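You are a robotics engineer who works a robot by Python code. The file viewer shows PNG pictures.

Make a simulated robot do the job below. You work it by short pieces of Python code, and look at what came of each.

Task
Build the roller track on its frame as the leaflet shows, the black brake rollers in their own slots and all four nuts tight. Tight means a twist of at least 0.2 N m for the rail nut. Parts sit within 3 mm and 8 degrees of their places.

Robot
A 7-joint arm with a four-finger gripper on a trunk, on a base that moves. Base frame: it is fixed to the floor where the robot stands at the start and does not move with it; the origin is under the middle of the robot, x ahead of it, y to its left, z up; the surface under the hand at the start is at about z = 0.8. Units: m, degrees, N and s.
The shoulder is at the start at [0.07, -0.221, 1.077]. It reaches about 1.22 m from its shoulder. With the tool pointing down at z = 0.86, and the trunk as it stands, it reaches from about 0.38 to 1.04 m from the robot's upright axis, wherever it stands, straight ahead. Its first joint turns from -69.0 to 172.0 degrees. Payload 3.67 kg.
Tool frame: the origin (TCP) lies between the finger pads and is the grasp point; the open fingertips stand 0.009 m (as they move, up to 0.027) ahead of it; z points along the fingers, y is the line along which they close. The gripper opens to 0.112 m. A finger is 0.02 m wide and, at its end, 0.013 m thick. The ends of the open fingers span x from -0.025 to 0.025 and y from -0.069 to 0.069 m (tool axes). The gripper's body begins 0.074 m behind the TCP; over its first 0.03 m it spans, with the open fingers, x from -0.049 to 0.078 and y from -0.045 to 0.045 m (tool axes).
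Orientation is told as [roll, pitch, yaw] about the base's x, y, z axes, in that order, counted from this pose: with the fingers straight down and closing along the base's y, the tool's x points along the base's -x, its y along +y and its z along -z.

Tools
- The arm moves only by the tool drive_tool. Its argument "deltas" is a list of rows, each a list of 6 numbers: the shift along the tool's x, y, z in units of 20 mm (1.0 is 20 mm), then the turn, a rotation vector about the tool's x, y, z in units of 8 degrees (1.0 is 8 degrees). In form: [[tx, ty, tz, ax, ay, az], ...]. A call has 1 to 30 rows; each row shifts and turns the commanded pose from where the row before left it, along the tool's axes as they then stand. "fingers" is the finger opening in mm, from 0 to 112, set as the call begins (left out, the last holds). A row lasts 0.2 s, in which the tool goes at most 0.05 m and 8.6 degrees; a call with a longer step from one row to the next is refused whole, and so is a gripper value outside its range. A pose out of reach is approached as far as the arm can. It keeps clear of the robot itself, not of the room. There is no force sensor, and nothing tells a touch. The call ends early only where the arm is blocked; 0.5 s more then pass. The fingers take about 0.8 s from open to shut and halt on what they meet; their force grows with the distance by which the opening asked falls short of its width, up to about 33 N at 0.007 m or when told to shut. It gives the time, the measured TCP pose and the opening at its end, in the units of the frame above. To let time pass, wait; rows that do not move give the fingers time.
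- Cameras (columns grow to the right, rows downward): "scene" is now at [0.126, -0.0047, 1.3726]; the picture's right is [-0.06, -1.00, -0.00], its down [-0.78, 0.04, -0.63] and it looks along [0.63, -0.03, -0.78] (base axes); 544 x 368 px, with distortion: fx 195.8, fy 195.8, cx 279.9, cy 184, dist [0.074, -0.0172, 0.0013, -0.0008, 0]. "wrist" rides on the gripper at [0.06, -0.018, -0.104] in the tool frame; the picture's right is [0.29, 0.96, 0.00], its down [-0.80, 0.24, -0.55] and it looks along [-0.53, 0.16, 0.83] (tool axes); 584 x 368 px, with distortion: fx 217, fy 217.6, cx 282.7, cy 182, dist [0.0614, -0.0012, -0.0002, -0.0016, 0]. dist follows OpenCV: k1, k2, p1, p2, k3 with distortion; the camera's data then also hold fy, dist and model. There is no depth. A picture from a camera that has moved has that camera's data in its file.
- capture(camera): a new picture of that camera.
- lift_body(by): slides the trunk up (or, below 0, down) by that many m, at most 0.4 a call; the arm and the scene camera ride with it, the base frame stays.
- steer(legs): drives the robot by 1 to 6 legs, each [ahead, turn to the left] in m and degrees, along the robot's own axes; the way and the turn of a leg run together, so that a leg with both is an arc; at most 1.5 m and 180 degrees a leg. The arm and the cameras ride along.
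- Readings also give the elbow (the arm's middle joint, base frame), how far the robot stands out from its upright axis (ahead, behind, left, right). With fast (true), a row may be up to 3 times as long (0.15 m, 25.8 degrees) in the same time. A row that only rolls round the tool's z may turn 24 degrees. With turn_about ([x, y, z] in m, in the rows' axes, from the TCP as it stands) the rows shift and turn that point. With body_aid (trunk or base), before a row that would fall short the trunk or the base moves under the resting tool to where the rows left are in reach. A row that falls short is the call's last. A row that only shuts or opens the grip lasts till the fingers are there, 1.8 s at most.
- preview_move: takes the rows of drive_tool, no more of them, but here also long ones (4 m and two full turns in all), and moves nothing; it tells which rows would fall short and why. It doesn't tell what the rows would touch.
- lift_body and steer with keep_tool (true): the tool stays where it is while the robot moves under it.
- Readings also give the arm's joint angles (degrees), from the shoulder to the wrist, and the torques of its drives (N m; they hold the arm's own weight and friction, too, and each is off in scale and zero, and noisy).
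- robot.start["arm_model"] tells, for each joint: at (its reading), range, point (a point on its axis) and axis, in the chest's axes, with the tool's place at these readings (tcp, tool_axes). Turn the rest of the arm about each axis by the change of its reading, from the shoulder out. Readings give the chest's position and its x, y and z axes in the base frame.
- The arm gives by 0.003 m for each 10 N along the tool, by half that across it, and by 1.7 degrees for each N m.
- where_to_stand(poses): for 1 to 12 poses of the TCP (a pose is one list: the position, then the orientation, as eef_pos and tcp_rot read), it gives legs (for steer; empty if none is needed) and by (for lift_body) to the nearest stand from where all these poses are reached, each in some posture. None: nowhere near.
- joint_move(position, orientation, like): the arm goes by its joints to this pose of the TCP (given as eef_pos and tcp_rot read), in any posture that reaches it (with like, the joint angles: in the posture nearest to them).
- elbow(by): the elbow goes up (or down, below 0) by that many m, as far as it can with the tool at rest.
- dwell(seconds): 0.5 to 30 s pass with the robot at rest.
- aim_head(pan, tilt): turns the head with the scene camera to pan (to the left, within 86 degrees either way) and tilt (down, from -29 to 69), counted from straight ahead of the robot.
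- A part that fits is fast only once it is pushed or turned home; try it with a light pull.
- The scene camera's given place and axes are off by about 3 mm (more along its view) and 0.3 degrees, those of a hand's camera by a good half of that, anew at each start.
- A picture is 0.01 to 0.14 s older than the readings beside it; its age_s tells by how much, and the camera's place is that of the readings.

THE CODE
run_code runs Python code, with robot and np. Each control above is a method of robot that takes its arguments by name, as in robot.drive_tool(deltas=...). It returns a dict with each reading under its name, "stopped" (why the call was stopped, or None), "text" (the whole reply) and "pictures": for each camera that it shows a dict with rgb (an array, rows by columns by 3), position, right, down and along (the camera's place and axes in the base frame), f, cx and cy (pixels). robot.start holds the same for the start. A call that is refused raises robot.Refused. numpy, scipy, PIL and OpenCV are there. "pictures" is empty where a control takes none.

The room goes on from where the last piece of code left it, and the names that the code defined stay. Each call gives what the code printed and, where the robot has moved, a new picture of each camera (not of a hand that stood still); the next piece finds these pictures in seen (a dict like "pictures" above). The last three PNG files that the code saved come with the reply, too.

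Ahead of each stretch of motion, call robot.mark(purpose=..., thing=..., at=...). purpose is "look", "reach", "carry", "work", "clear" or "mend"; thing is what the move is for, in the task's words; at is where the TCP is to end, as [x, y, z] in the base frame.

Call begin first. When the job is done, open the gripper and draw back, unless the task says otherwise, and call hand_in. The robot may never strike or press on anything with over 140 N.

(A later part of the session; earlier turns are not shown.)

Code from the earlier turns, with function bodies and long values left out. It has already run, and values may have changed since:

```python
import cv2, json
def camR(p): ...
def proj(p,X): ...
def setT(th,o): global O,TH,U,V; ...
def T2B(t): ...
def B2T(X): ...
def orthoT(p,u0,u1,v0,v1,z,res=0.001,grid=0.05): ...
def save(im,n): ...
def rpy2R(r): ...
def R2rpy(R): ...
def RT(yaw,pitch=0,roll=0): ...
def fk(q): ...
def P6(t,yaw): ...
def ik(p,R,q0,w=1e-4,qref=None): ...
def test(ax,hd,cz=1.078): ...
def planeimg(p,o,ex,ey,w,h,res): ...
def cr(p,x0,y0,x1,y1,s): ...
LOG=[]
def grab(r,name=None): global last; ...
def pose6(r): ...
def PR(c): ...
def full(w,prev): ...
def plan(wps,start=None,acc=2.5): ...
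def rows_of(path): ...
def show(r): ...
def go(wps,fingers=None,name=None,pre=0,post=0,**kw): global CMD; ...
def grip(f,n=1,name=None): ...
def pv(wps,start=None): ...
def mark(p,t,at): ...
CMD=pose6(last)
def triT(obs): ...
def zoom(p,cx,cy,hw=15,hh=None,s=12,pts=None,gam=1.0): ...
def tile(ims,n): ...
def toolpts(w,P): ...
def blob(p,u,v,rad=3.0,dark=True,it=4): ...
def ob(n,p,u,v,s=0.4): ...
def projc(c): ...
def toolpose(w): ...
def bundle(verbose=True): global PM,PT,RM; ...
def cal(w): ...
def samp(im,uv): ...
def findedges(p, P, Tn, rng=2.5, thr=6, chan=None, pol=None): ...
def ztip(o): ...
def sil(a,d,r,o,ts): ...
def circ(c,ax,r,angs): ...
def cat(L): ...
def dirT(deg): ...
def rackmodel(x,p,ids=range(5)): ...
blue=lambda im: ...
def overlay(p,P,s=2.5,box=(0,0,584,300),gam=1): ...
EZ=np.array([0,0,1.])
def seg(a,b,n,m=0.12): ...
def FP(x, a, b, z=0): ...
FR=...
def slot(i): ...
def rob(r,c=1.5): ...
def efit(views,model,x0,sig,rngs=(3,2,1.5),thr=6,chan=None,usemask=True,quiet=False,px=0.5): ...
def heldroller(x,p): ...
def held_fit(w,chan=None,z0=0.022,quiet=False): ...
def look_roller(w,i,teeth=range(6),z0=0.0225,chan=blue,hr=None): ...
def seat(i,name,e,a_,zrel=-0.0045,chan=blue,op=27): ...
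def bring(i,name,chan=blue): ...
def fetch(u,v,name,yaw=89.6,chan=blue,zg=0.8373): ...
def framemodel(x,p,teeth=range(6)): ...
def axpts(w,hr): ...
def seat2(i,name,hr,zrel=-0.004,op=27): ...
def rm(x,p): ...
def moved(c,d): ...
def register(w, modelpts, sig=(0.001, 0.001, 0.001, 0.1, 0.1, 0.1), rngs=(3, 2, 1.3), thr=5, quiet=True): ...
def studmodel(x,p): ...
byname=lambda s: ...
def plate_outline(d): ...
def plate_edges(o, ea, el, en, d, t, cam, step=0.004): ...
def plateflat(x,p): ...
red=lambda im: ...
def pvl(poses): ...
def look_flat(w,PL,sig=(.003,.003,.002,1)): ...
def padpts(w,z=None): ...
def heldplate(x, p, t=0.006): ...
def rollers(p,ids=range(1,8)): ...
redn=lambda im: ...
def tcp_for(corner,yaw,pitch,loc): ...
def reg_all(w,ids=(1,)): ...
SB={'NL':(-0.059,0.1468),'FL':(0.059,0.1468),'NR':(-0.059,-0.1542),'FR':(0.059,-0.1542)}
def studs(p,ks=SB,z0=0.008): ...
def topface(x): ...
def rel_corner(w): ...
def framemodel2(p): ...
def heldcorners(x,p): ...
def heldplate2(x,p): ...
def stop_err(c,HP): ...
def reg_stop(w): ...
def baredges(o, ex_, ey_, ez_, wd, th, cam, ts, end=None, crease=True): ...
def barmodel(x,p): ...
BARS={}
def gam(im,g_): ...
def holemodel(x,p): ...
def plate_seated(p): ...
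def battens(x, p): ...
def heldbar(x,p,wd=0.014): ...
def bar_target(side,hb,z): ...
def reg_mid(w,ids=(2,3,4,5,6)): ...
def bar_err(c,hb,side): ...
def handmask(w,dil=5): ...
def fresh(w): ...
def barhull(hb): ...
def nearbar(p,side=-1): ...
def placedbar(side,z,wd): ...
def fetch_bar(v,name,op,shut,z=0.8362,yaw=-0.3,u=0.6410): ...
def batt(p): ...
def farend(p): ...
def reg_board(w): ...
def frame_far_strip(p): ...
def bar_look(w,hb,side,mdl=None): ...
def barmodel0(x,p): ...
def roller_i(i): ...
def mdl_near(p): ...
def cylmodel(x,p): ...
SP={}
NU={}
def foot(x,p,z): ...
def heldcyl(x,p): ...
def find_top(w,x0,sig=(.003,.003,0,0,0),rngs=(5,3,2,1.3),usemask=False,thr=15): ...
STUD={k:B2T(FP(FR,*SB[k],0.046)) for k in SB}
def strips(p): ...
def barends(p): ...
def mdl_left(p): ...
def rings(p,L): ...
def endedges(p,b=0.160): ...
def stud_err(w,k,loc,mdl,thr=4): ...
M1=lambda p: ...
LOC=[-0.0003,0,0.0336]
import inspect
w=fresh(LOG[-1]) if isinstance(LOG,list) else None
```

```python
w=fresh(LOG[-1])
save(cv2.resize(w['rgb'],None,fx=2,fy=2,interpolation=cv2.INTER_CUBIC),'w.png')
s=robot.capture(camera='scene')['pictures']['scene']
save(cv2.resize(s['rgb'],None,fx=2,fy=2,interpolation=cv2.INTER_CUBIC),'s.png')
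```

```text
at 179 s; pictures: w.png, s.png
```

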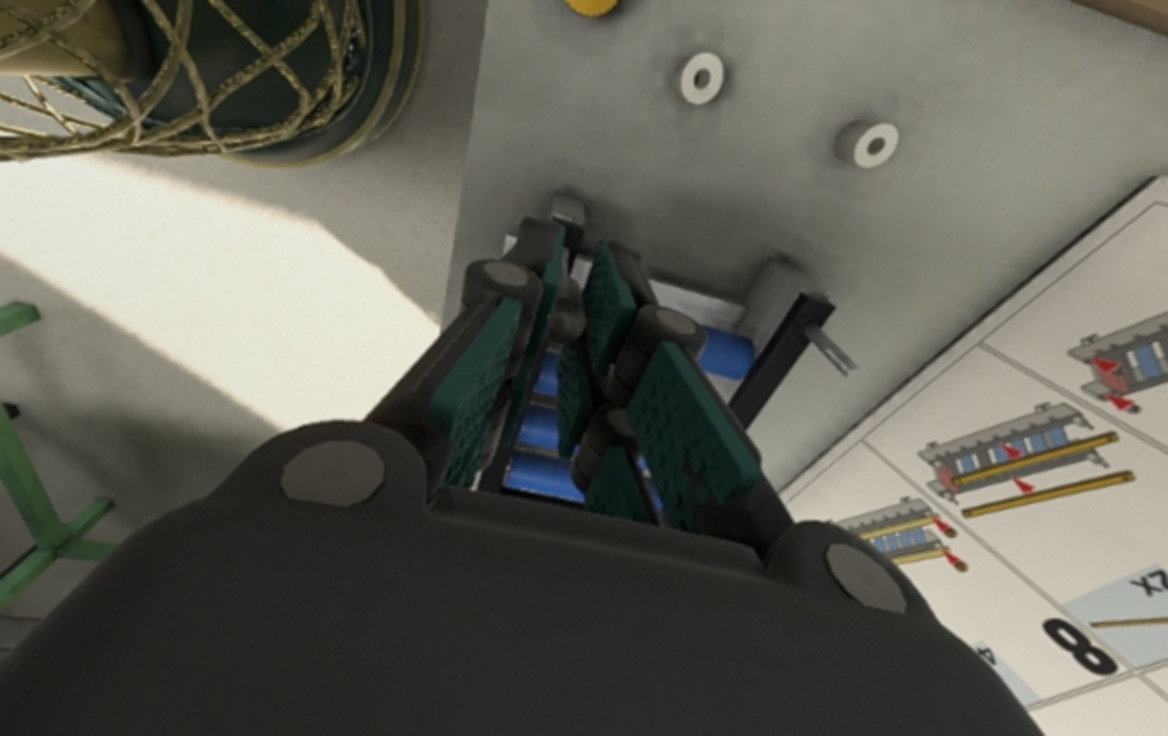

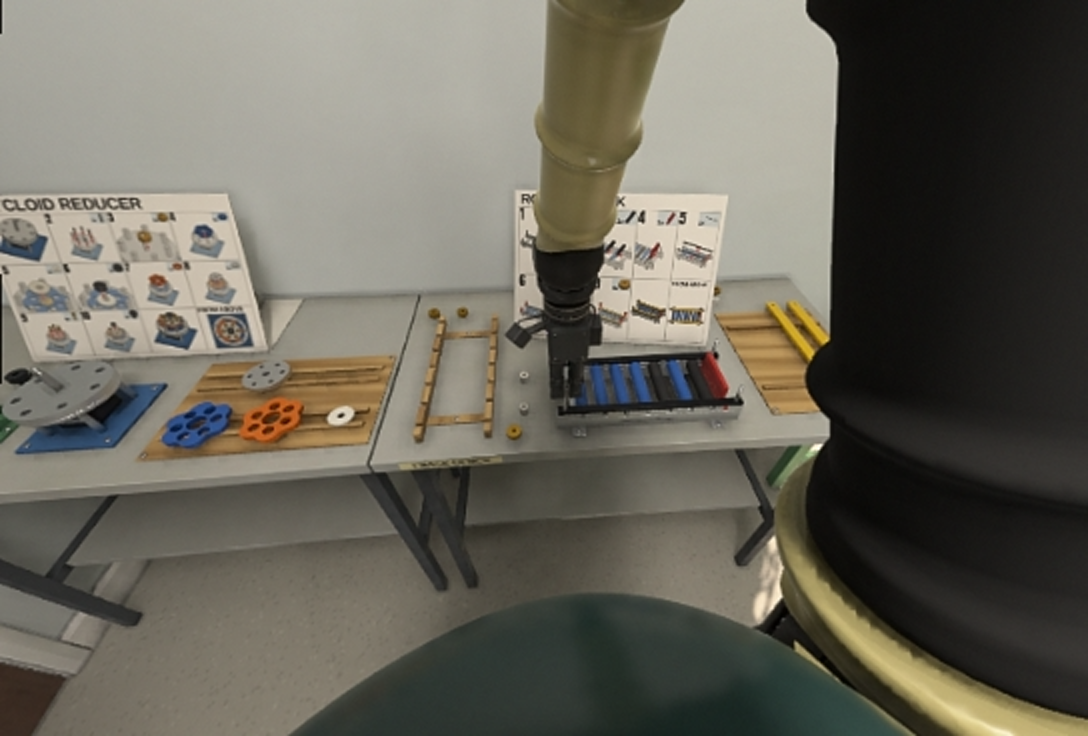

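```python
mark("carry","first white spacer",(0.4924,0.3580,0.8795))
w=go([([0.4924,0.3580,0.9165],dict(v=0.02,b=0.0005)),([0.4924,0.3580,0.9102],dict(v=0.015))],name='sp3 on tip')
e,c=stud_err(w,'NL',LOC,M1)
v=fresh(w);save(zoom(v,285,150,60,60,7,gam=0.7),'a.png')
```

```text
t=180.3 at [0.4913 0.3598 0.913 ] [-90.1  -0.1   0. ] err mm [-1.1  1.8  2.8] [0.1 0.1 0. ] open 0.0119 stop None 
   q [160.4, -5.9, -2.8, 135.8, 15.2, -25.7, 96.0] tau [24.43, 2.22, -0.75, -8.64, -0.11, -0.35, -0.02] chest z 1.0764
  n [159] med px 0.27
part bottom - stud tip mm [-0.2 -0.2 -4.6] lean [0.15 0.23] true-cmd [-0.3  2.6  2.1]
at 180 s; pictures: scene, wrist, a.png
```

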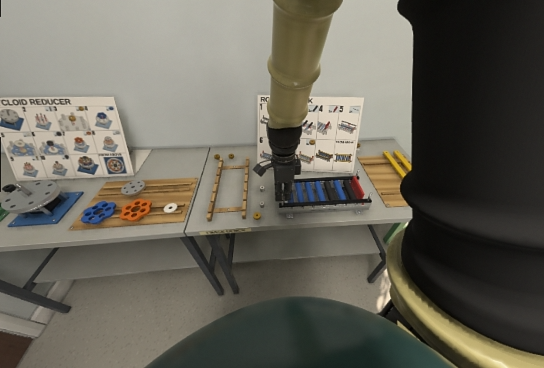

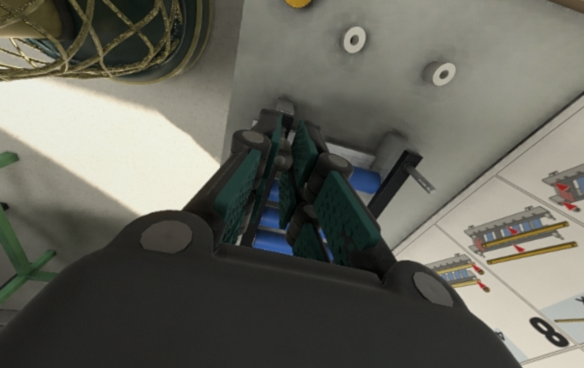

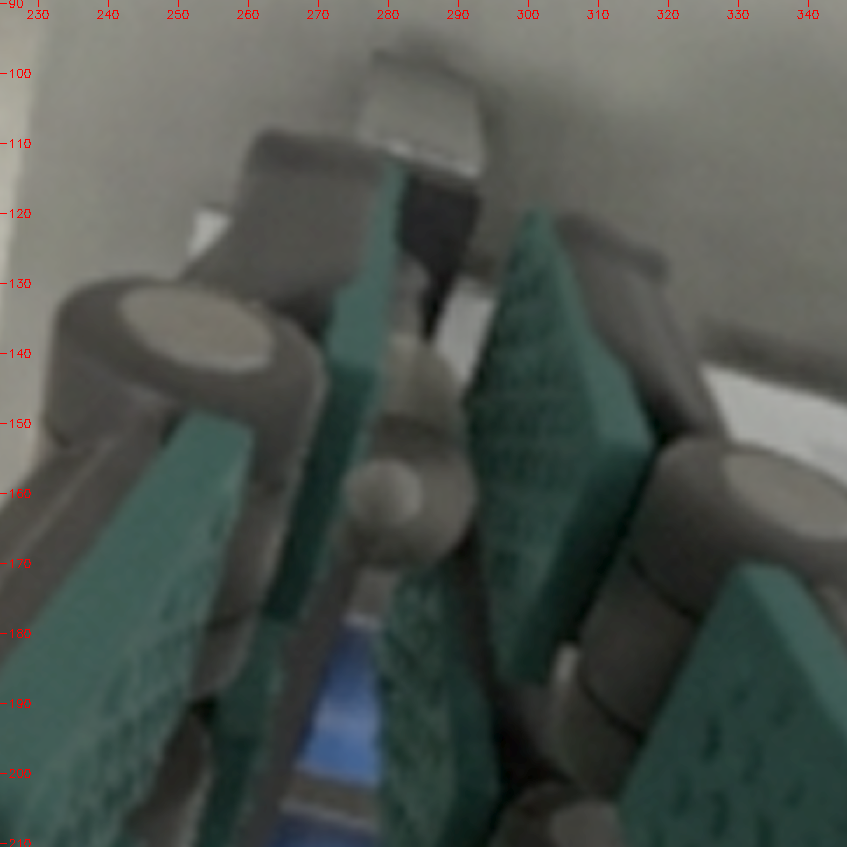

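```python
print(proj(cal(v),[cal(v)['tcp']+cal(v)['R']@np.array([-0.0003,0,0.0156])]))
w=go([([0.4924,0.3580,0.8780],dict(v=0.05))],name='sp3 down')
e,c=stud_err(w,'NL',LOC,M1)
v=fresh(w);save(zoom(v,285,150,60,60,7,gam=0.7),'a.png')
```

```text
[[279.7185 159.6659]]
t=181.4 at [0.4925 0.3596 0.8802] [-90.1  -0.2  -0.1] err mm [0.1 1.6 2.2] [ 0.1 -0.  -0.1] open 0.0119 stop None 
   q [156.3, -5.2, -2.4, 136.1, 16.0, -21.2, 95.3] tau [26.81, 2.49, -0.76, -7.8, -0.06, -0.39, -0.04] chest z 1.0764
  n [130] med px 0.27
part bottom - stud tip mm [ -0.1  -0.1 -37.6] lean [0.24 0.32] true-cmd [-0.1  2.8  1.4]
at 181 s; pictures: scene, wrist, a.png
```

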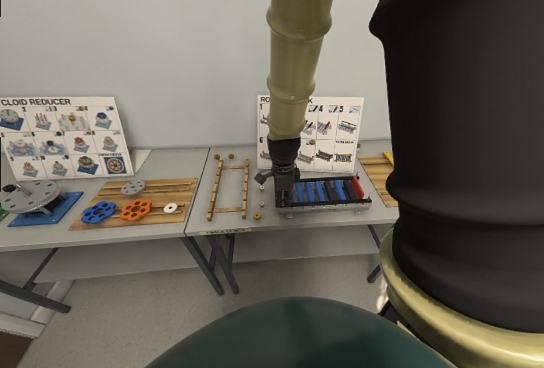

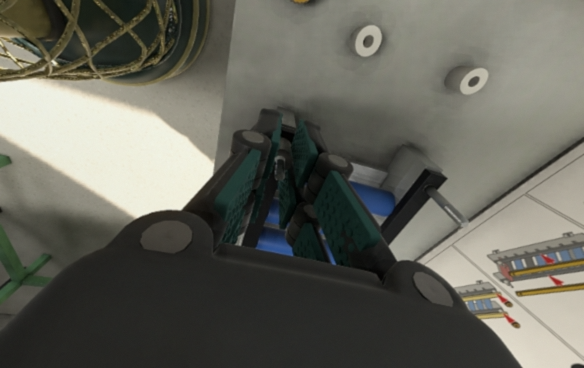

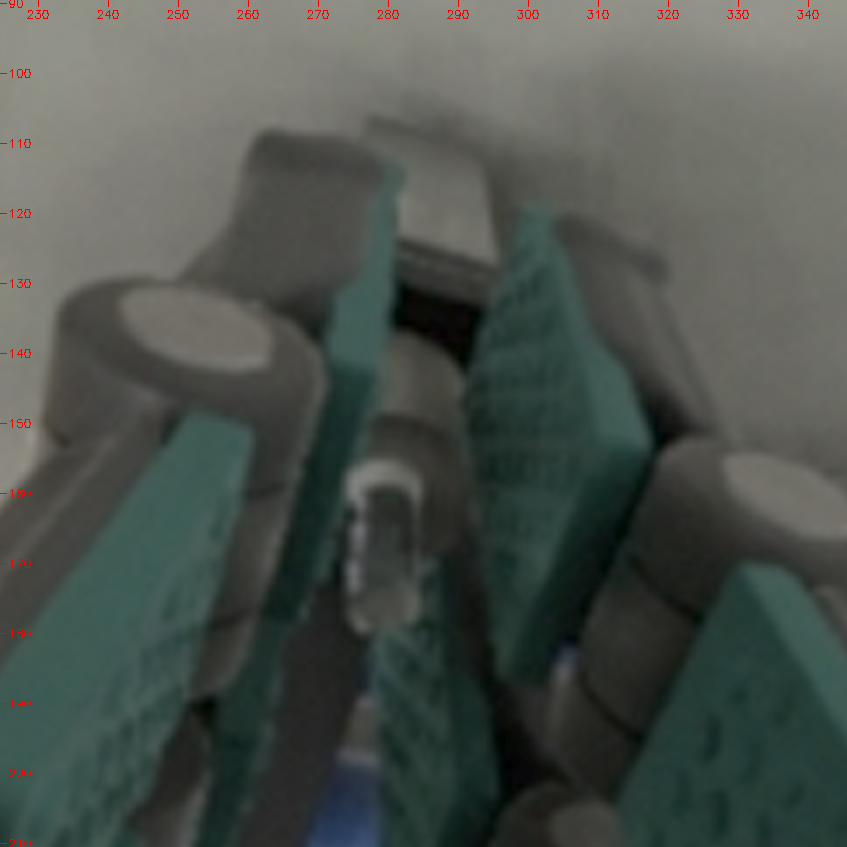

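```python
for l in LOG[-8:]: print(l['name'],np.round(l['cmd'],4),np.round(B2T(l['tcp']),4),l['opening'])
tgt=[SP['sp1'][0]+0.0008,SP['sp1'][1]-0.0012,0.829,-90.2,-0.2]
P=[([0.4924,0.3580,0.932],dict(v=0.15,b=0.012)),([tgt[0]-0.01,tgt[1],0.925],dict(b=0.04)),([tgt[0],tgt[1],0.865],dict(v=0.15,b=0.01)),(tgt,dict(v=0.06))]
print(np.round(plan(P),4));pv(P)
```

```text
strip2 down [  0.4927   0.208    0.8689 -90.33    -0.15     0.    ] [0.4927 0.21   0.8712] 0.0143
strip2 open [  0.4927   0.208    0.8689 -90.33    -0.15     0.    ] [0.4913 0.2104 0.8714] 0.0256
at sp3 [  0.473    0.4053   0.829  -90.2     -0.2      0.    ] [0.4718 0.4073 0.8308] 0.0256
grip sp3 [  0.473    0.4053   0.829  -90.2     -0.2      0.    ] [0.4719 0.4072 0.8306] 0.0119
hover sp3 [  0.4932   0.3588   0.919  -90.2     -0.2      0.    ] [0.4922 0.3603 0.921 ] 0.0119
hover sp3b [  0.4929   0.3579   0.9172 -90.2     -0.2      0.    ] [0.4938 0.3603 0.9194] 0.0119
sp3 on tip [  0.4924   0.358    0.9102 -90.2     -0.2      0.    ] [0.4913 0.3598 0.913 ] 0.0119
sp3 down [  0.4924   0.358    0.878  -90.2     -0.2      0.    ] [0.4925 0.3596 0.8802] 0.0119
[[  0.4924   0.358    0.878  -90.2     -0.2      0.    ]
 [  0.4924   0.358    0.8877 -90.2     -0.2      0.    ]
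 [  0.4924   0.358    0.9134 -90.2     -0.2      0.    ]
 [  0.5083   0.3685   0.931  -90.2     -0.2      0.    ]
 [  0.5431   0.3916   0.9287 -90.2     -0.2      0.    ]
 [  0.5775   0.4143   0.9256 -90.2     -0.2      0.    ]
 [  0.6015   0.4283   0.9071 -90.2     -0.2      0.    ]
 [  0.6076   0.4294   0.8801 -90.2     -0.2      0.    ]
 [  0.6101   0.4294   0.8591 -90.2     -0.2      0.    ]
 [  0.6102   0.4294   0.8478 -90.2     -0.2      0.    ]
 [  0.6102   0.4294   0.8369 -90.2     -0.2      0.    ]
 [  0.6102   0.4294   0.829  -90.2     -0.2      0.    ]]
11 every row is in reach
at 181 s; pictures: scene, wrist
```

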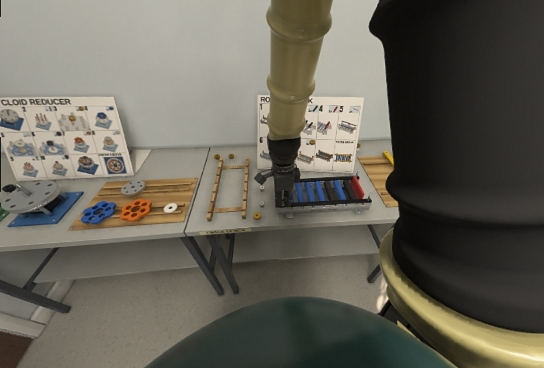

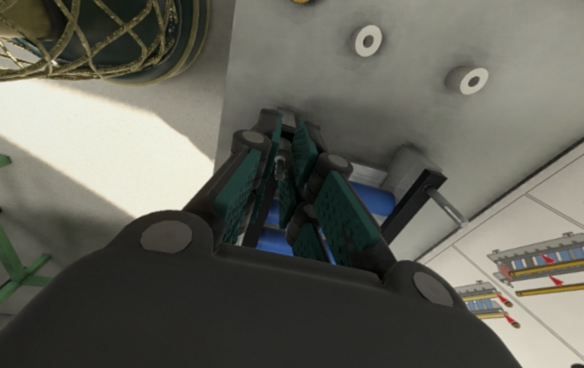

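```python
mark("clear","first white spacer",(0.4924,0.3580,0.8780))
w=grip(26,name='sp3 open')
mark("reach","second white spacer",tgt)
w=go(P,name='at sp1')
x=find_top(w,[0,0,0.0150,0.008,0.0031])
```

```text
t=182.0 at [0.4918 0.3596 0.88  ] [-90.1  -0.1   0. ] err mm [-0.6  1.6  2. ] [0.1 0.1 0. ] open 0.0259 stop None 
   q [156.4, -5.2, -2.4, 136.1, 16.0, -21.3, 95.3] tau [26.43, 1.95, -0.46, -8.0, -0.07, -0.37, -0.05] chest z 1.0764
t=184.6 at [0.6094 0.4323 0.8307] [-90.1  -0.1  -0.1] err mm [-0.7  2.9  1.7] [ 0.1  0.1 -0.1] open 0.0259 stop None 
   q [143.3, -7.7, -1.9, 118.0, 16.8, -26.3, 98.3] tau [34.81, 4.05, -1.69, -8.99, -0.03, -0.27, -0.07] chest z 1.0762
  n [17] med px 0.07
in tool [-0.0009 -0.0003  0.015   0.008   0.0031] [0.0001 0.0001 0.    ]
at 185 s; pictures: scene, wrist, a.png
```

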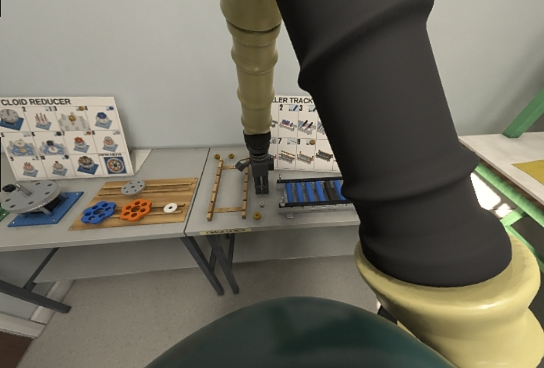

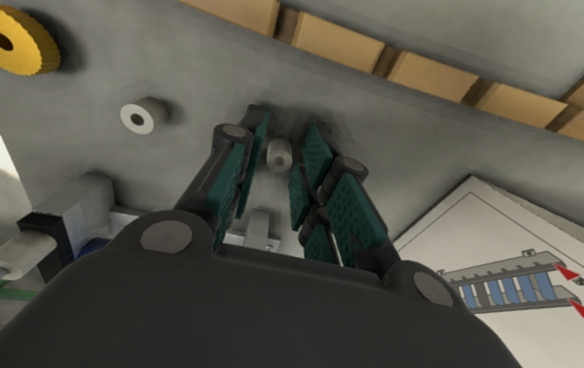

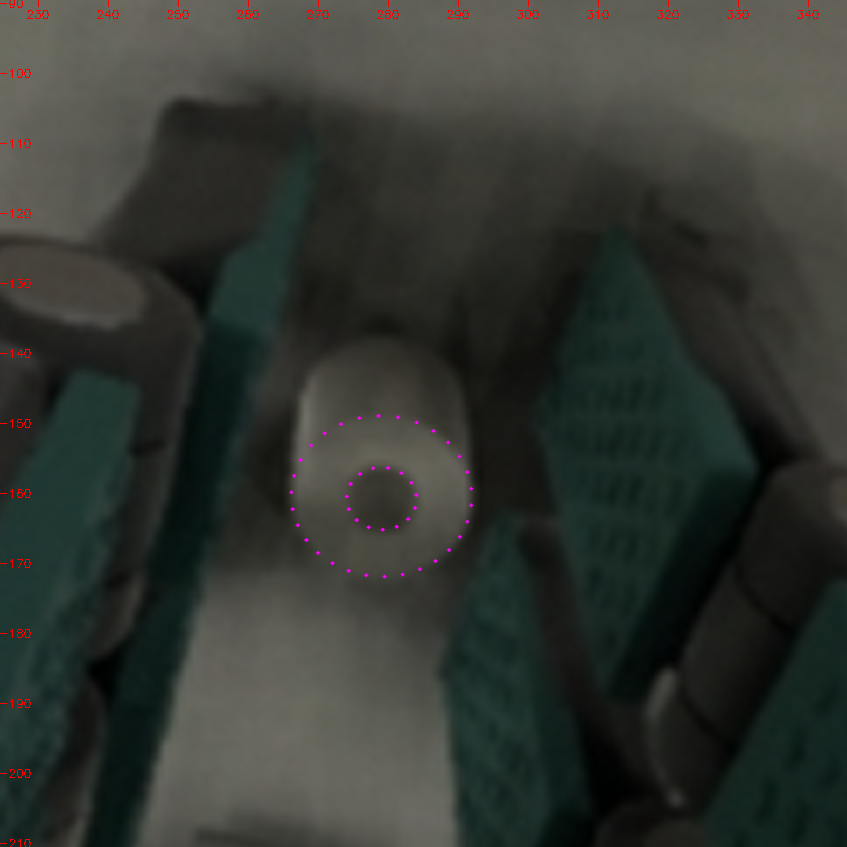

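```python
w=grip(3,name='grip sp1')
assert 0.010<w['opening']<0.014
hv=[0.6105,0.3572,0.9178]
mark("carry","second white spacer",(hv[0],hv[1],0.878))
P=[([CMD[0],CMD[1],0.85],dict(v=0.1,b=0.004)),([CMD[0],CMD[1]-0.01,0.930],dict(b=0.03)),([hv[0],hv[1],0.930],dict(v=0.15,b=0.008)),(hv,dict(v=0.04))]
print(np.round(plan(P)[:,:3],4))
w=go(P,name='hover sp1')
def spring(p,ks): return cat([circ(FP(FR,*SB[k],0.026),EZ,0.008,np.arange(0,360,20)) for k in ks])
M2=lambda p:cat([strips(p),rollers(p,(1,2,3)),studs(p,['NL'],0.029),studs(p,['FL'],0.012),rings(p,[SP['sp2']]),endedges(p),spring(p,['NL'])])
LOC=[-0.0003,0,0.0334]
e,c=stud_err(w,'FL',LOC,M2)
save(overlay(c,M2(c)[0],2.5,gam=0.7),'b.png')
save(zoom(c,285,140,45,45,9,proj(c,np.vstack([studs(c,['FL'],0.008)[0],heldcyl(np.array([-0.0003,0,0.0154,0.008,0.0031]),c)[0]])),gam=0.7),'a.png')
```

```text
t=185.3 at [0.6085 0.4307 0.8307] [-90.1  -0.1  -0.1] err mm [-1.7  1.3  1.7] [ 0.1  0.1 -0.1] open 0.0113 stop None 
   q [143.3, -7.8, -1.9, 118.0, 16.9, -26.4, 98.4] tau [34.44, 3.49, -1.59, -8.51, -0.03, -0.27, -0.02] chest z 1.0762
[[0.6102 0.4294 0.829 ]
 [0.6102 0.4294 0.8395]
 [0.6102 0.4278 0.863 ]
 [0.6102 0.4226 0.9036]
 [0.6103 0.3997 0.929 ]
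 [0.6104 0.3709 0.93  ]
 [0.6105 0.3572 0.924 ]
 [0.6105 0.3572 0.9178]]
t=187.0 at [0.6103 0.3585 0.9184] [-90.1  -0.1  -0.1] err mm [-0.2  1.3  0.6] [ 0.1  0.1 -0.1] open 0.0113 stop None 
   q [152.9, -4.1, -7.7, 120.8, 13.0, -33.6, 94.4] tau [31.53, 0.23, -1.59, -9.7, -0.01, -0.29, -0.03] chest z 1.0761
  n [103] med px 0.29
part bottom - stud tip mm [ 0.8 -0.8  2.5] lean [0.08 0.19] true-cmd [0.6 2.3 1.5]
at 187 s; pictures: scene, wrist, b.png, a.png
```

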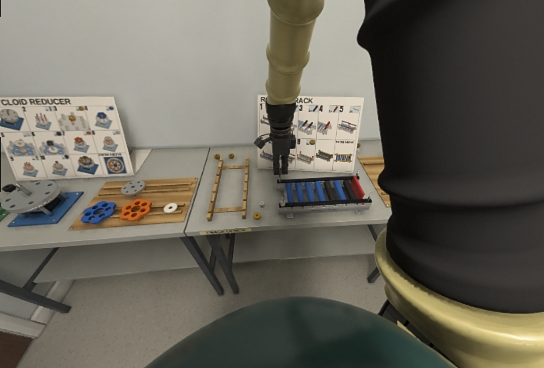

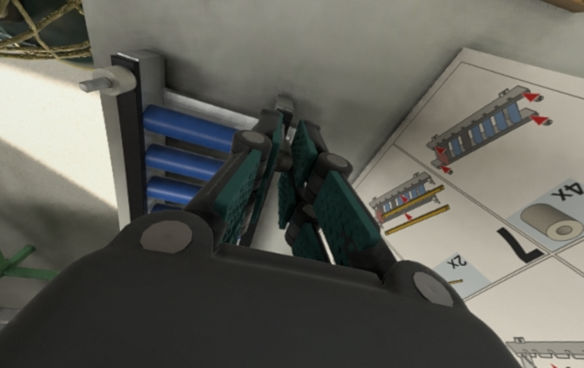

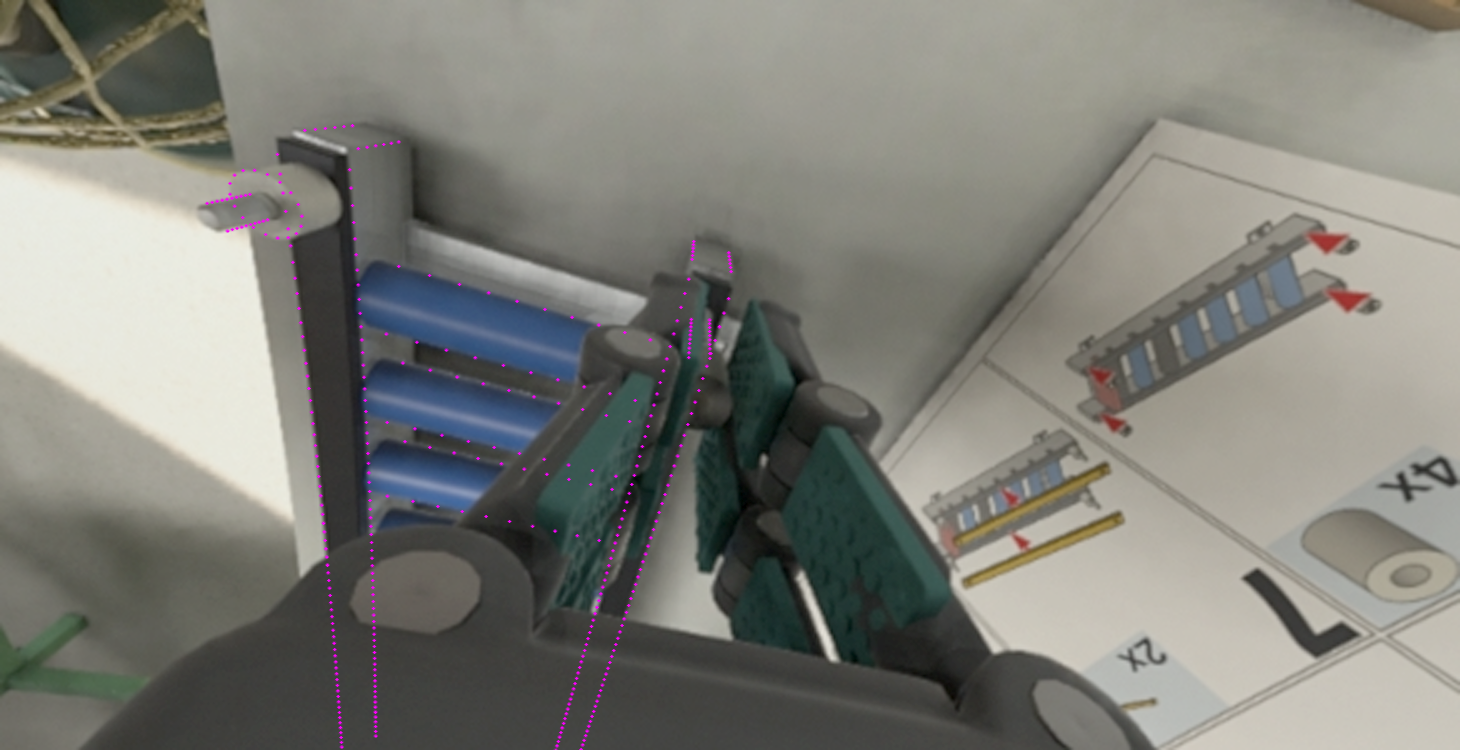

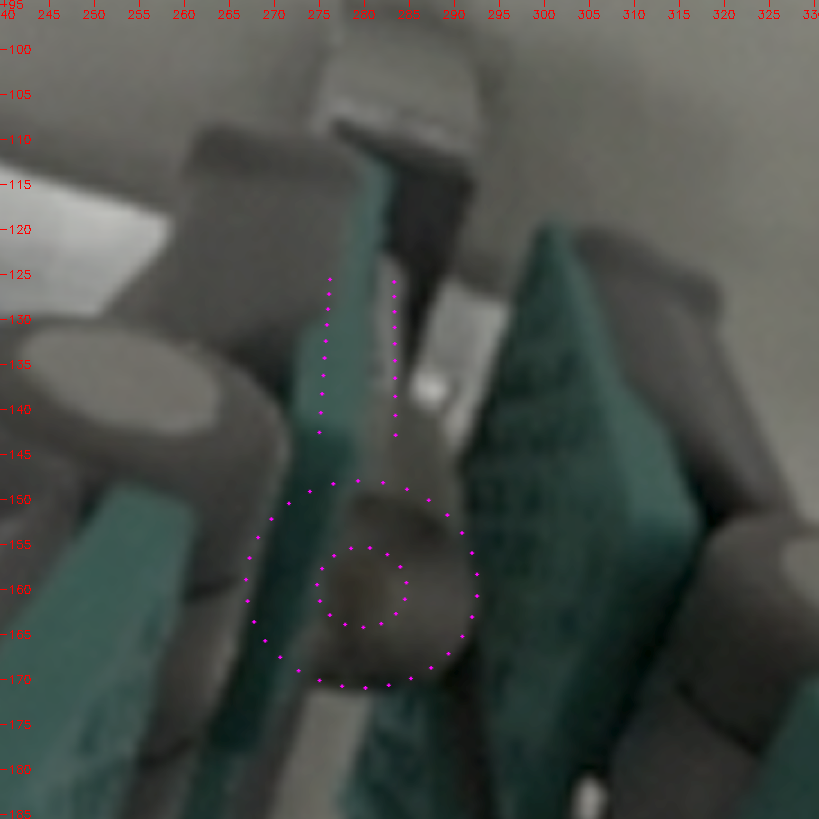

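```python
t=[0.6101,0.3578]
w=go([([*t,0.9168],dict(v=0.02,b=0.0005)),([*t,0.9105],dict(v=0.015))],name='sp1 on tip')
e,c=stud_err(w,'FL',LOC,M2)
def spz(c,k): save(zoom(c,285,140,45,45,9,proj(c,np.vstack([studs(c,[k],0.008)[0],heldcyl(np.array([-0.0003,0,0.0154,0.008,0.0031]),c)[0]])),gam=0.7),'a.png')
spz(c,'FL')
```

```text
t=188.1 at [0.6095 0.359  0.9121] [-90.1  -0.1   0. ] err mm [-0.6  1.2  1.6] [0.1 0.1 0. ] open 0.0113 stop None 
   q [152.4, -4.1, -7.5, 121.1, 13.3, -32.7, 94.4] tau [29.83, 0.52, -1.63, -9.54, -0.17, -0.49, -0.05] chest z 1.0761
  n [116] med px 0.25
part bottom - stud tip mm [-0.4  0.2 -4.2] lean [-0.    0.18] true-cmd [-0.2  2.7  2.1]
at 188 s; pictures: scene, wrist, a.png
```

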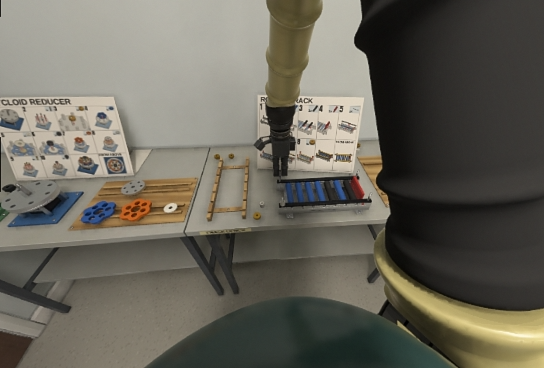

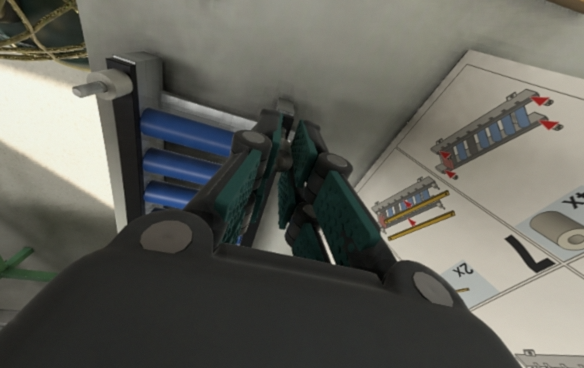

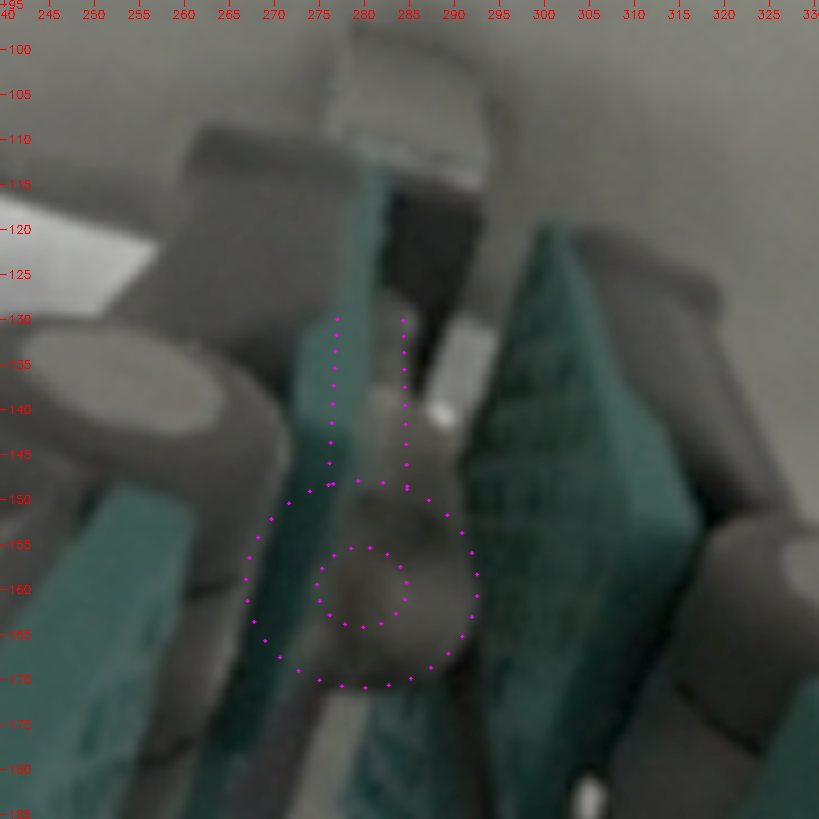

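```python
w=go([([0.6101,0.3577,0.8778],dict(v=0.05))],name='sp1 down')
e,c=stud_err(w,'FL',LOC,M2);spz(c,'FL')
```

```text
t=189.4 at [0.6095 0.3602 0.8813] [-90.1  -0.2   0.1] err mm [-0.6  2.5  3.5] [ 0.1 -0.   0.1] open 0.0113 stop None 
   q [149.2, -3.6, -7.2, 121.4, 13.9, -29.1, 93.9] tau [31.1, 1.19, -1.31, -7.93, -0.11, -0.83, -0.07] chest z 1.076
  n [94] med px 0.32
part bottom - stud tip mm [ -0.1   0.5 -36.3] lean [-0.06  0.22] true-cmd [0.1 3.2 2.7]
at 189 s; pictures: scene, wrist, a.png
```

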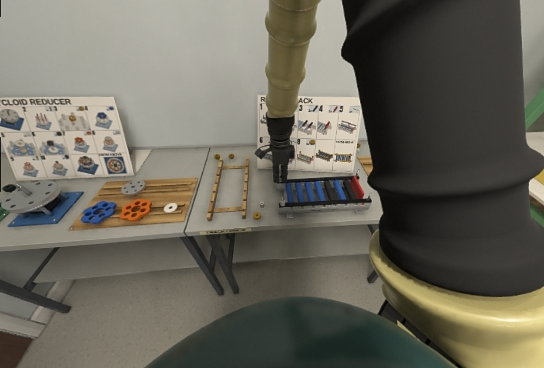

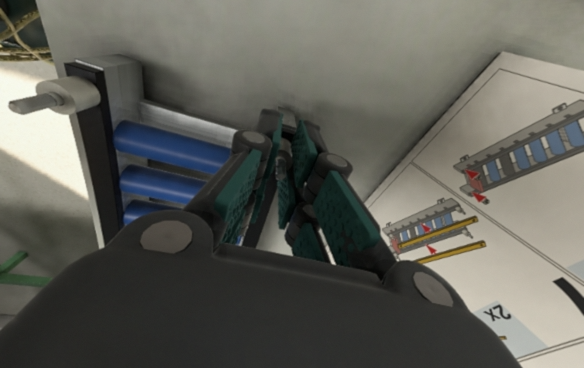

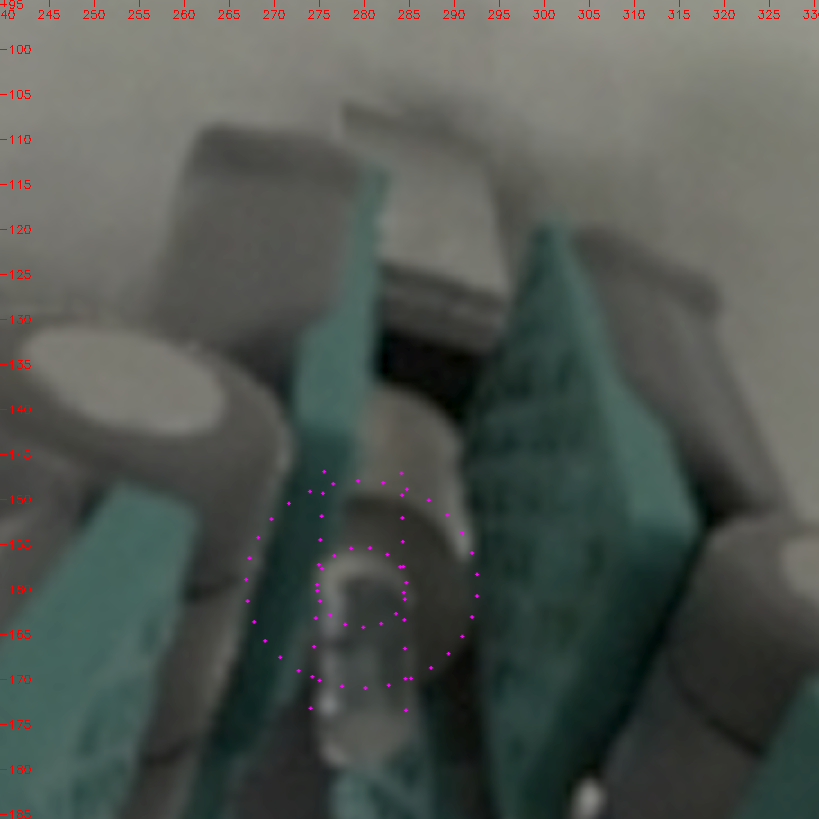

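```python
mark("clear","second white spacer",CMD)
w=grip(26,name='sp1 open')
tgt=[SP['sp2'][0]+0.0010,SP['sp2'][1]-0.0016,0.8315,-90.2,-0.2]
mark("reach","third white spacer",tgt)
P=[([CMD[0],CMD[1],0.932],dict(v=0.15,b=0.012)),([tgt[0]+0.008,tgt[1],0.925],dict(b=0.04)),([tgt[0],tgt[1],0.865],dict(v=0.15,b=0.01)),(tgt,dict(v=0.06))]
print(np.round(plan(P)[:,:3],4))
t_=robot.preview_move(deltas=rows_of(plan(P)))['text'];assert 'every row' in t_,t_
w=go(P,name='at sp2')
x=find_top(w,[0,0,0.0175,0.008,0.0031])
```

```text
t=189.9 at [0.6088 0.3586 0.8801] [-90.1  -0.1   0. ] err mm [-1.3  0.9  2.3] [0.1 0.1 0. ] open 0.0263 stop None 
   q [149.3, -3.6, -7.1, 121.5, 13.9, -29.1, 93.9] tau [31.75, -0.53, -1.29, -9.17, -0.09, -0.34, -0.05] chest z 1.0761
[[0.6101 0.3577 0.8778]
 [0.6101 0.3577 0.8878]
 [0.6101 0.3577 0.9139]
 [0.5958 0.3723 0.9306]
 [0.5662 0.4025 0.9277]
 [0.5413 0.4266 0.9149]
 [0.5331 0.4313 0.8877]
 [0.5302 0.4313 0.8633]
 [0.53   0.4313 0.8506]
 [0.53   0.4313 0.8395]
 [0.53   0.4313 0.8315]]
t=192.5 at [0.5294 0.433  0.8336] [-90.1  -0.1   0. ] err mm [-0.6  1.7  2.1] [0.1 0.1 0. ] open 0.0263 stop None 
   q [148.1, -9.1, 2.3, 127.9, 18.8, -20.7, 99.6] tau [30.69, 5.04, -1.15, -7.69, -0.08, -0.19, -0.12] chest z 1.0762
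  n [22] med px 0.1
in tool [-0.0004 -0.0003  0.0175  0.008   0.0031] [0.0001 0.0001 0.    ]
at 193 s; pictures: scene, wrist, a.png
```

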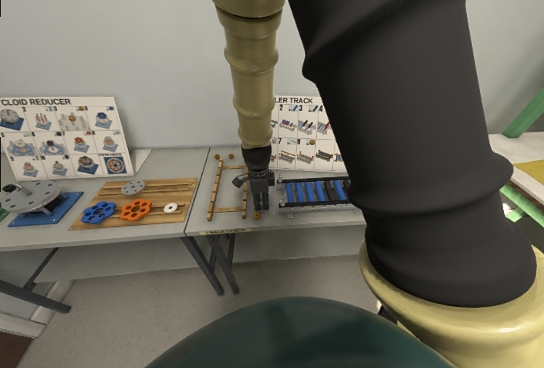

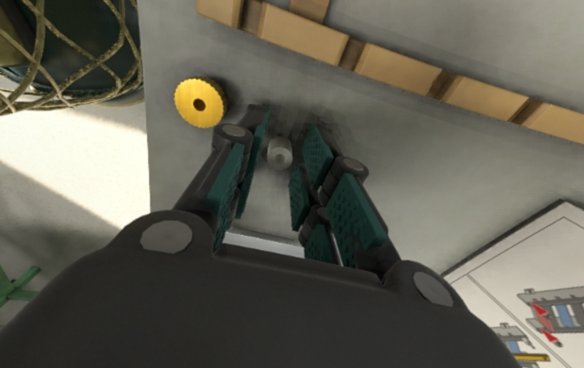

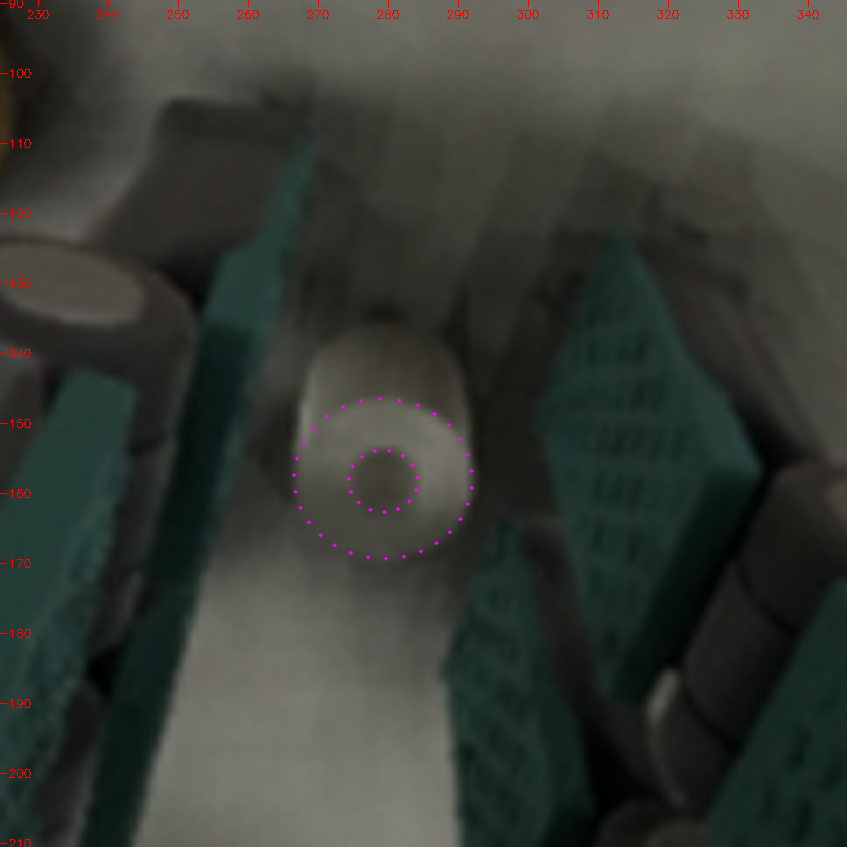

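```python
w=grip(3,name='grip sp2')
assert 0.010<w['opening']<0.014
hv=[0.4912,0.0572,0.9203]
mark("carry","third white spacer",(hv[0],hv[1],0.892))
P=[([CMD[0],CMD[1],0.85],dict(v=0.1,b=0.004)),([CMD[0]+0.005,CMD[1]-0.015,0.935],dict(b=0.04)),([0.52,0.25,0.938],dict(b=0.08)),([hv[0],hv[1],0.934],dict(v=0.2,b=0.01)),(hv,dict(v=0.04))]
t_=robot.preview_move(deltas=rows_of(plan(P)))['text'];assert 'every row' in t_,t_
w=go(P,name='hover sp2')
M3=lambda p:cat([strips(p),rollers(p,(4,5,6,7)),studs(p,['NR','FR'],0.012)])
LOC=[-0.0003,0,0.0359]
e,c=stud_err(w,'NR',LOC,M3)
save(overlay(c,M3(c)[0],2.5,gam=0.7),'b.png')
def spz(c,k): save(zoom(c,285,140,45,45,9,proj(c,np.vstack([studs(c,[k],0.008)[0],heldcyl(np.array([LOC[0],LOC[1],LOC[2]-0.018,0.008,0.0031]),c)[0]])),gam=0.7),'a.png')
spz(c,'NR')
```

```text
t=193.1 at [0.5293 0.433  0.8336] [-90.1  -0.1   0. ] err mm [-0.7  1.7  2.1] [0.1 0.1 0. ] open 0.0121 stop None 
   q [148.0, -9.1, 2.3, 127.9, 18.8, -20.7, 99.6] tau [30.69, 4.89, -0.84, -7.69, -0.04, -0.23, -0.05] chest z 1.0762
t=196.3 at [0.4908 0.0592 0.9205] [-90.1  -0.1  -0.1] err mm [-0.4  2.   0.2] [ 0.1  0.1 -0.1] open 0.0121 stop None 
   q [166.8, 12.8, -37.7, 136.2, -4.4, -25.9, 74.9] tau [19.38, -16.87, 1.56, -8.64, -0.02, -0.26, 0.01] chest z 1.0766
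  n [139] med px 0.35
part bottom - stud tip mm [-1.3 -0.9  1. ] lean [0.19 0.08] true-cmd [-1.3  1.7 -0.1]
at 196 s; pictures: scene, wrist, b.png, a.png
```

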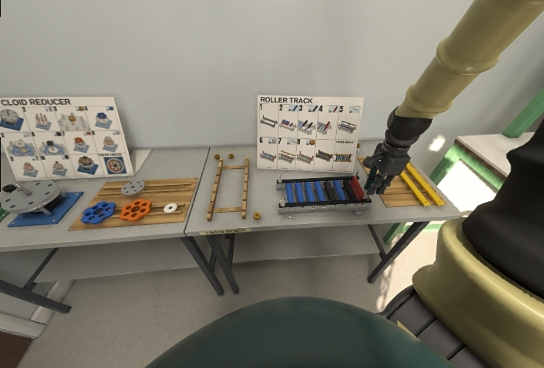

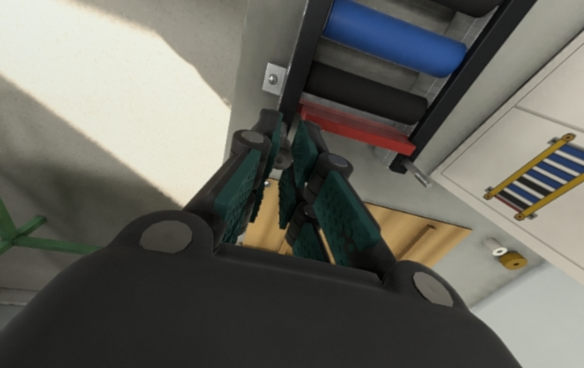

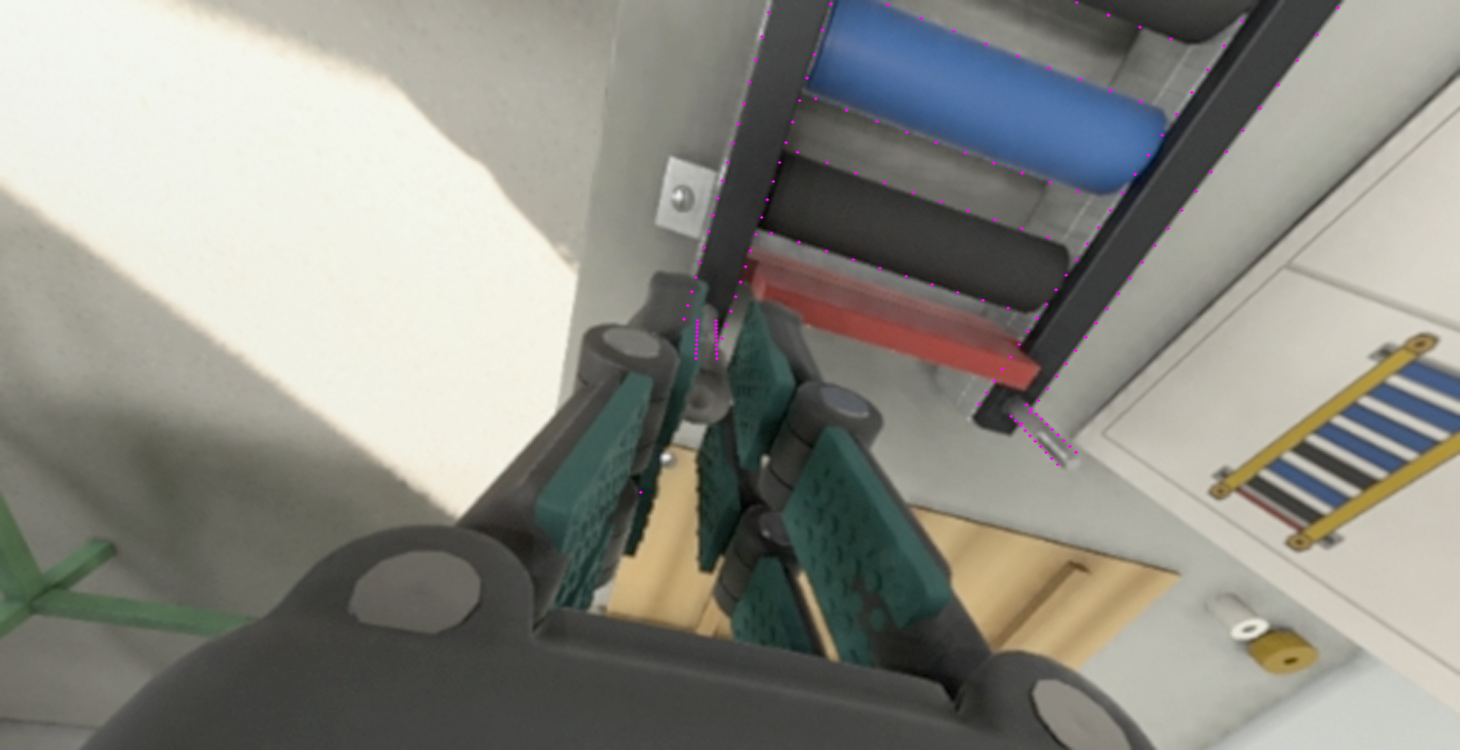

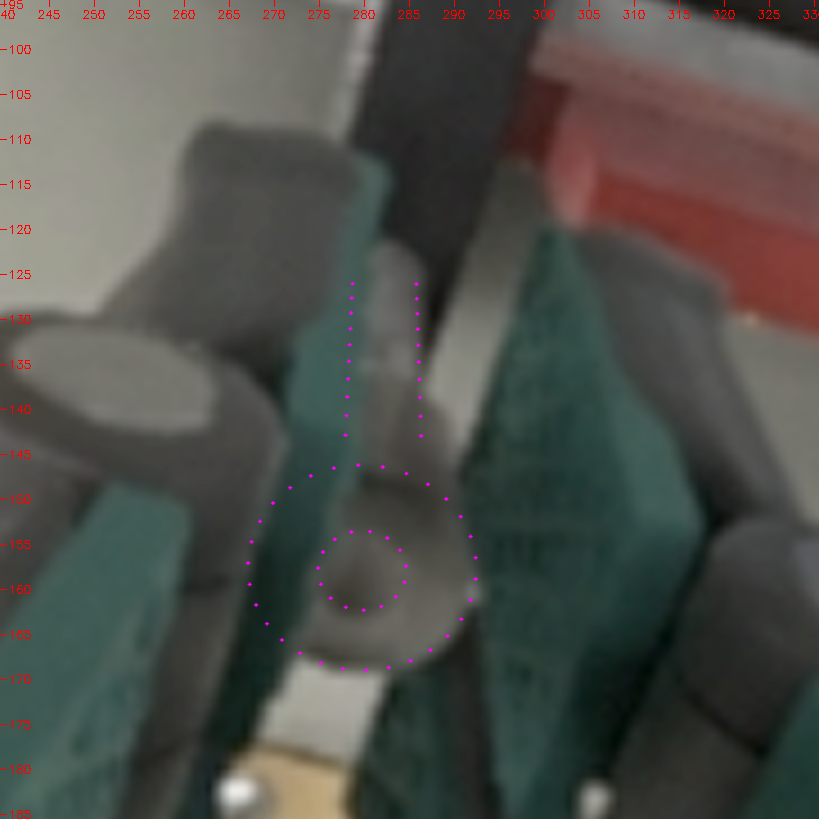

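```python
VNR=[c]
t=[0.4924,0.0579]
w=go([([*t,0.9200],dict(v=0.02,b=0.0003)),([*t,0.9140],dict(v=0.015))],name='sp2 on tip')
e,c=stud_err(w,'NR',LOC,M3);spz(c,'NR');VNR.append(c)
```

```text
t=197.2 at [0.4918 0.059  0.9152] [-90.1  -0.1  -0.1] err mm [-0.6  1.1  1.2] [ 0.1  0.1 -0.1] open 0.0121 stop None 
   q [166.1, 13.2, -37.4, 136.1, -4.2, -25.2, 74.9] tau [19.87, -16.12, 1.38, -9.18, -0.08, 0.02, -0.11] chest z 1.0766
  n [137] med px 0.29
part bottom - stud tip mm [ 0.6  0.1 -4.5] lean [0.18 0.07] true-cmd [-0.6  1.9  0.7]
at 197 s; pictures: scene, wrist, a.png
```

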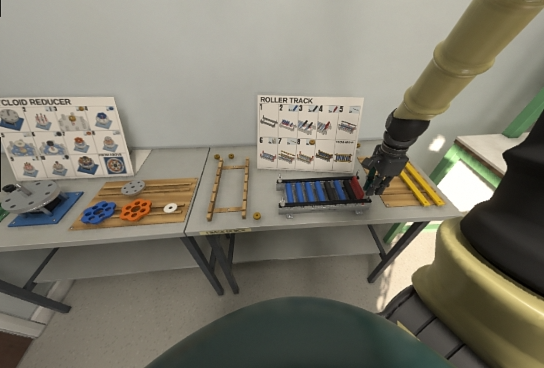

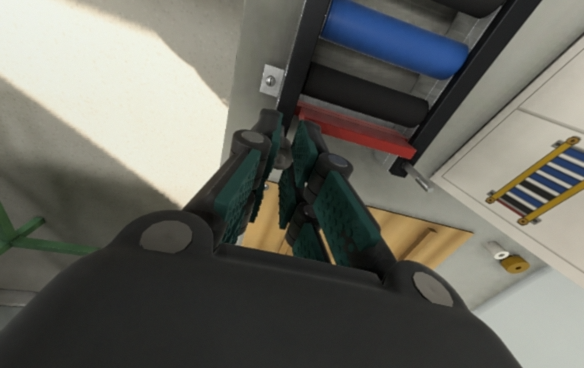

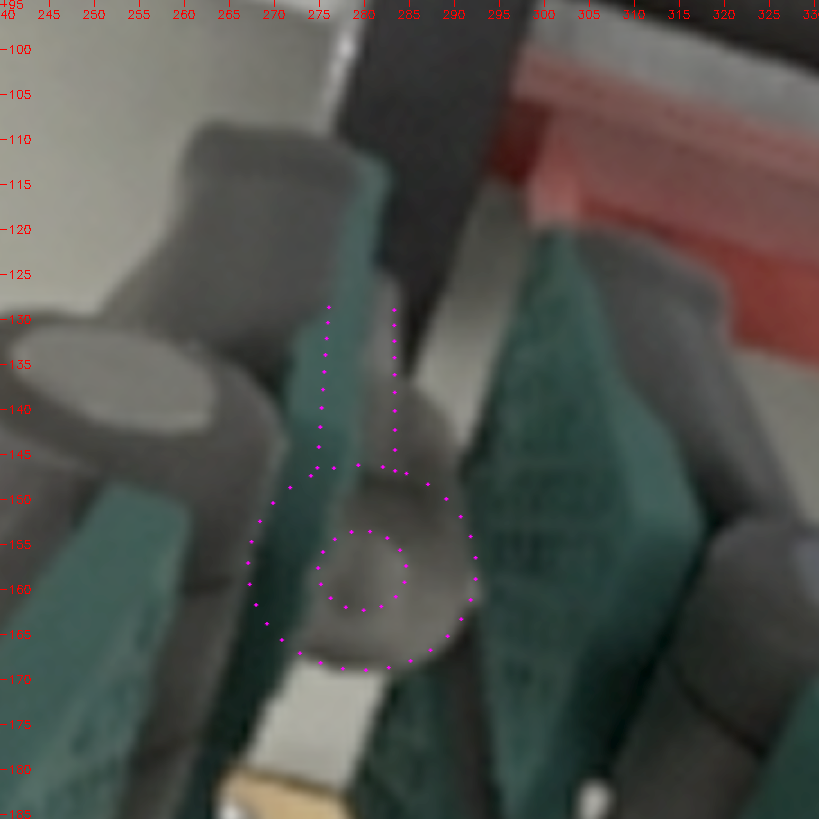

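```python
w=go([([0.4921,0.0578,0.8932],dict(v=0.05))],name='sp2 down')
e,c=stud_err(w,'NR',LOC,M3);spz(c,'NR');VNR.append(c)
ims=[]
for c_ in VNR:
    q_=proj(c_,T2B(np.array([[0.831,-0.041,0.8155],[0.872,-0.060,0.8145]])))
    ims.append(zoom(c_,*q_.mean(0),28,22,9,q_))
save(tile(ims,3),'b.png')
```

```text
t=198.1 at [0.4912 0.0587 0.8943] [-90.1   0.   -0.1] err mm [-0.9  0.9  1.1] [ 0.1  0.2 -0.1] open 0.0121 stop None 
   q [164.0, 14.7, -37.1, 136.4, -4.0, -22.3, 74.7] tau [20.94, -18.21, 0.63, -8.65, -0.17, 0.09, -0.06] chest z 1.0765
  n [129] med px 0.35
part bottom - stud tip mm [  0.3   0.2 -26. ] lean [ 0.16 -0.02] true-cmd [-0.7  2.1  0. ]
at 198 s; pictures: scene, wrist, a.png, b.png
```

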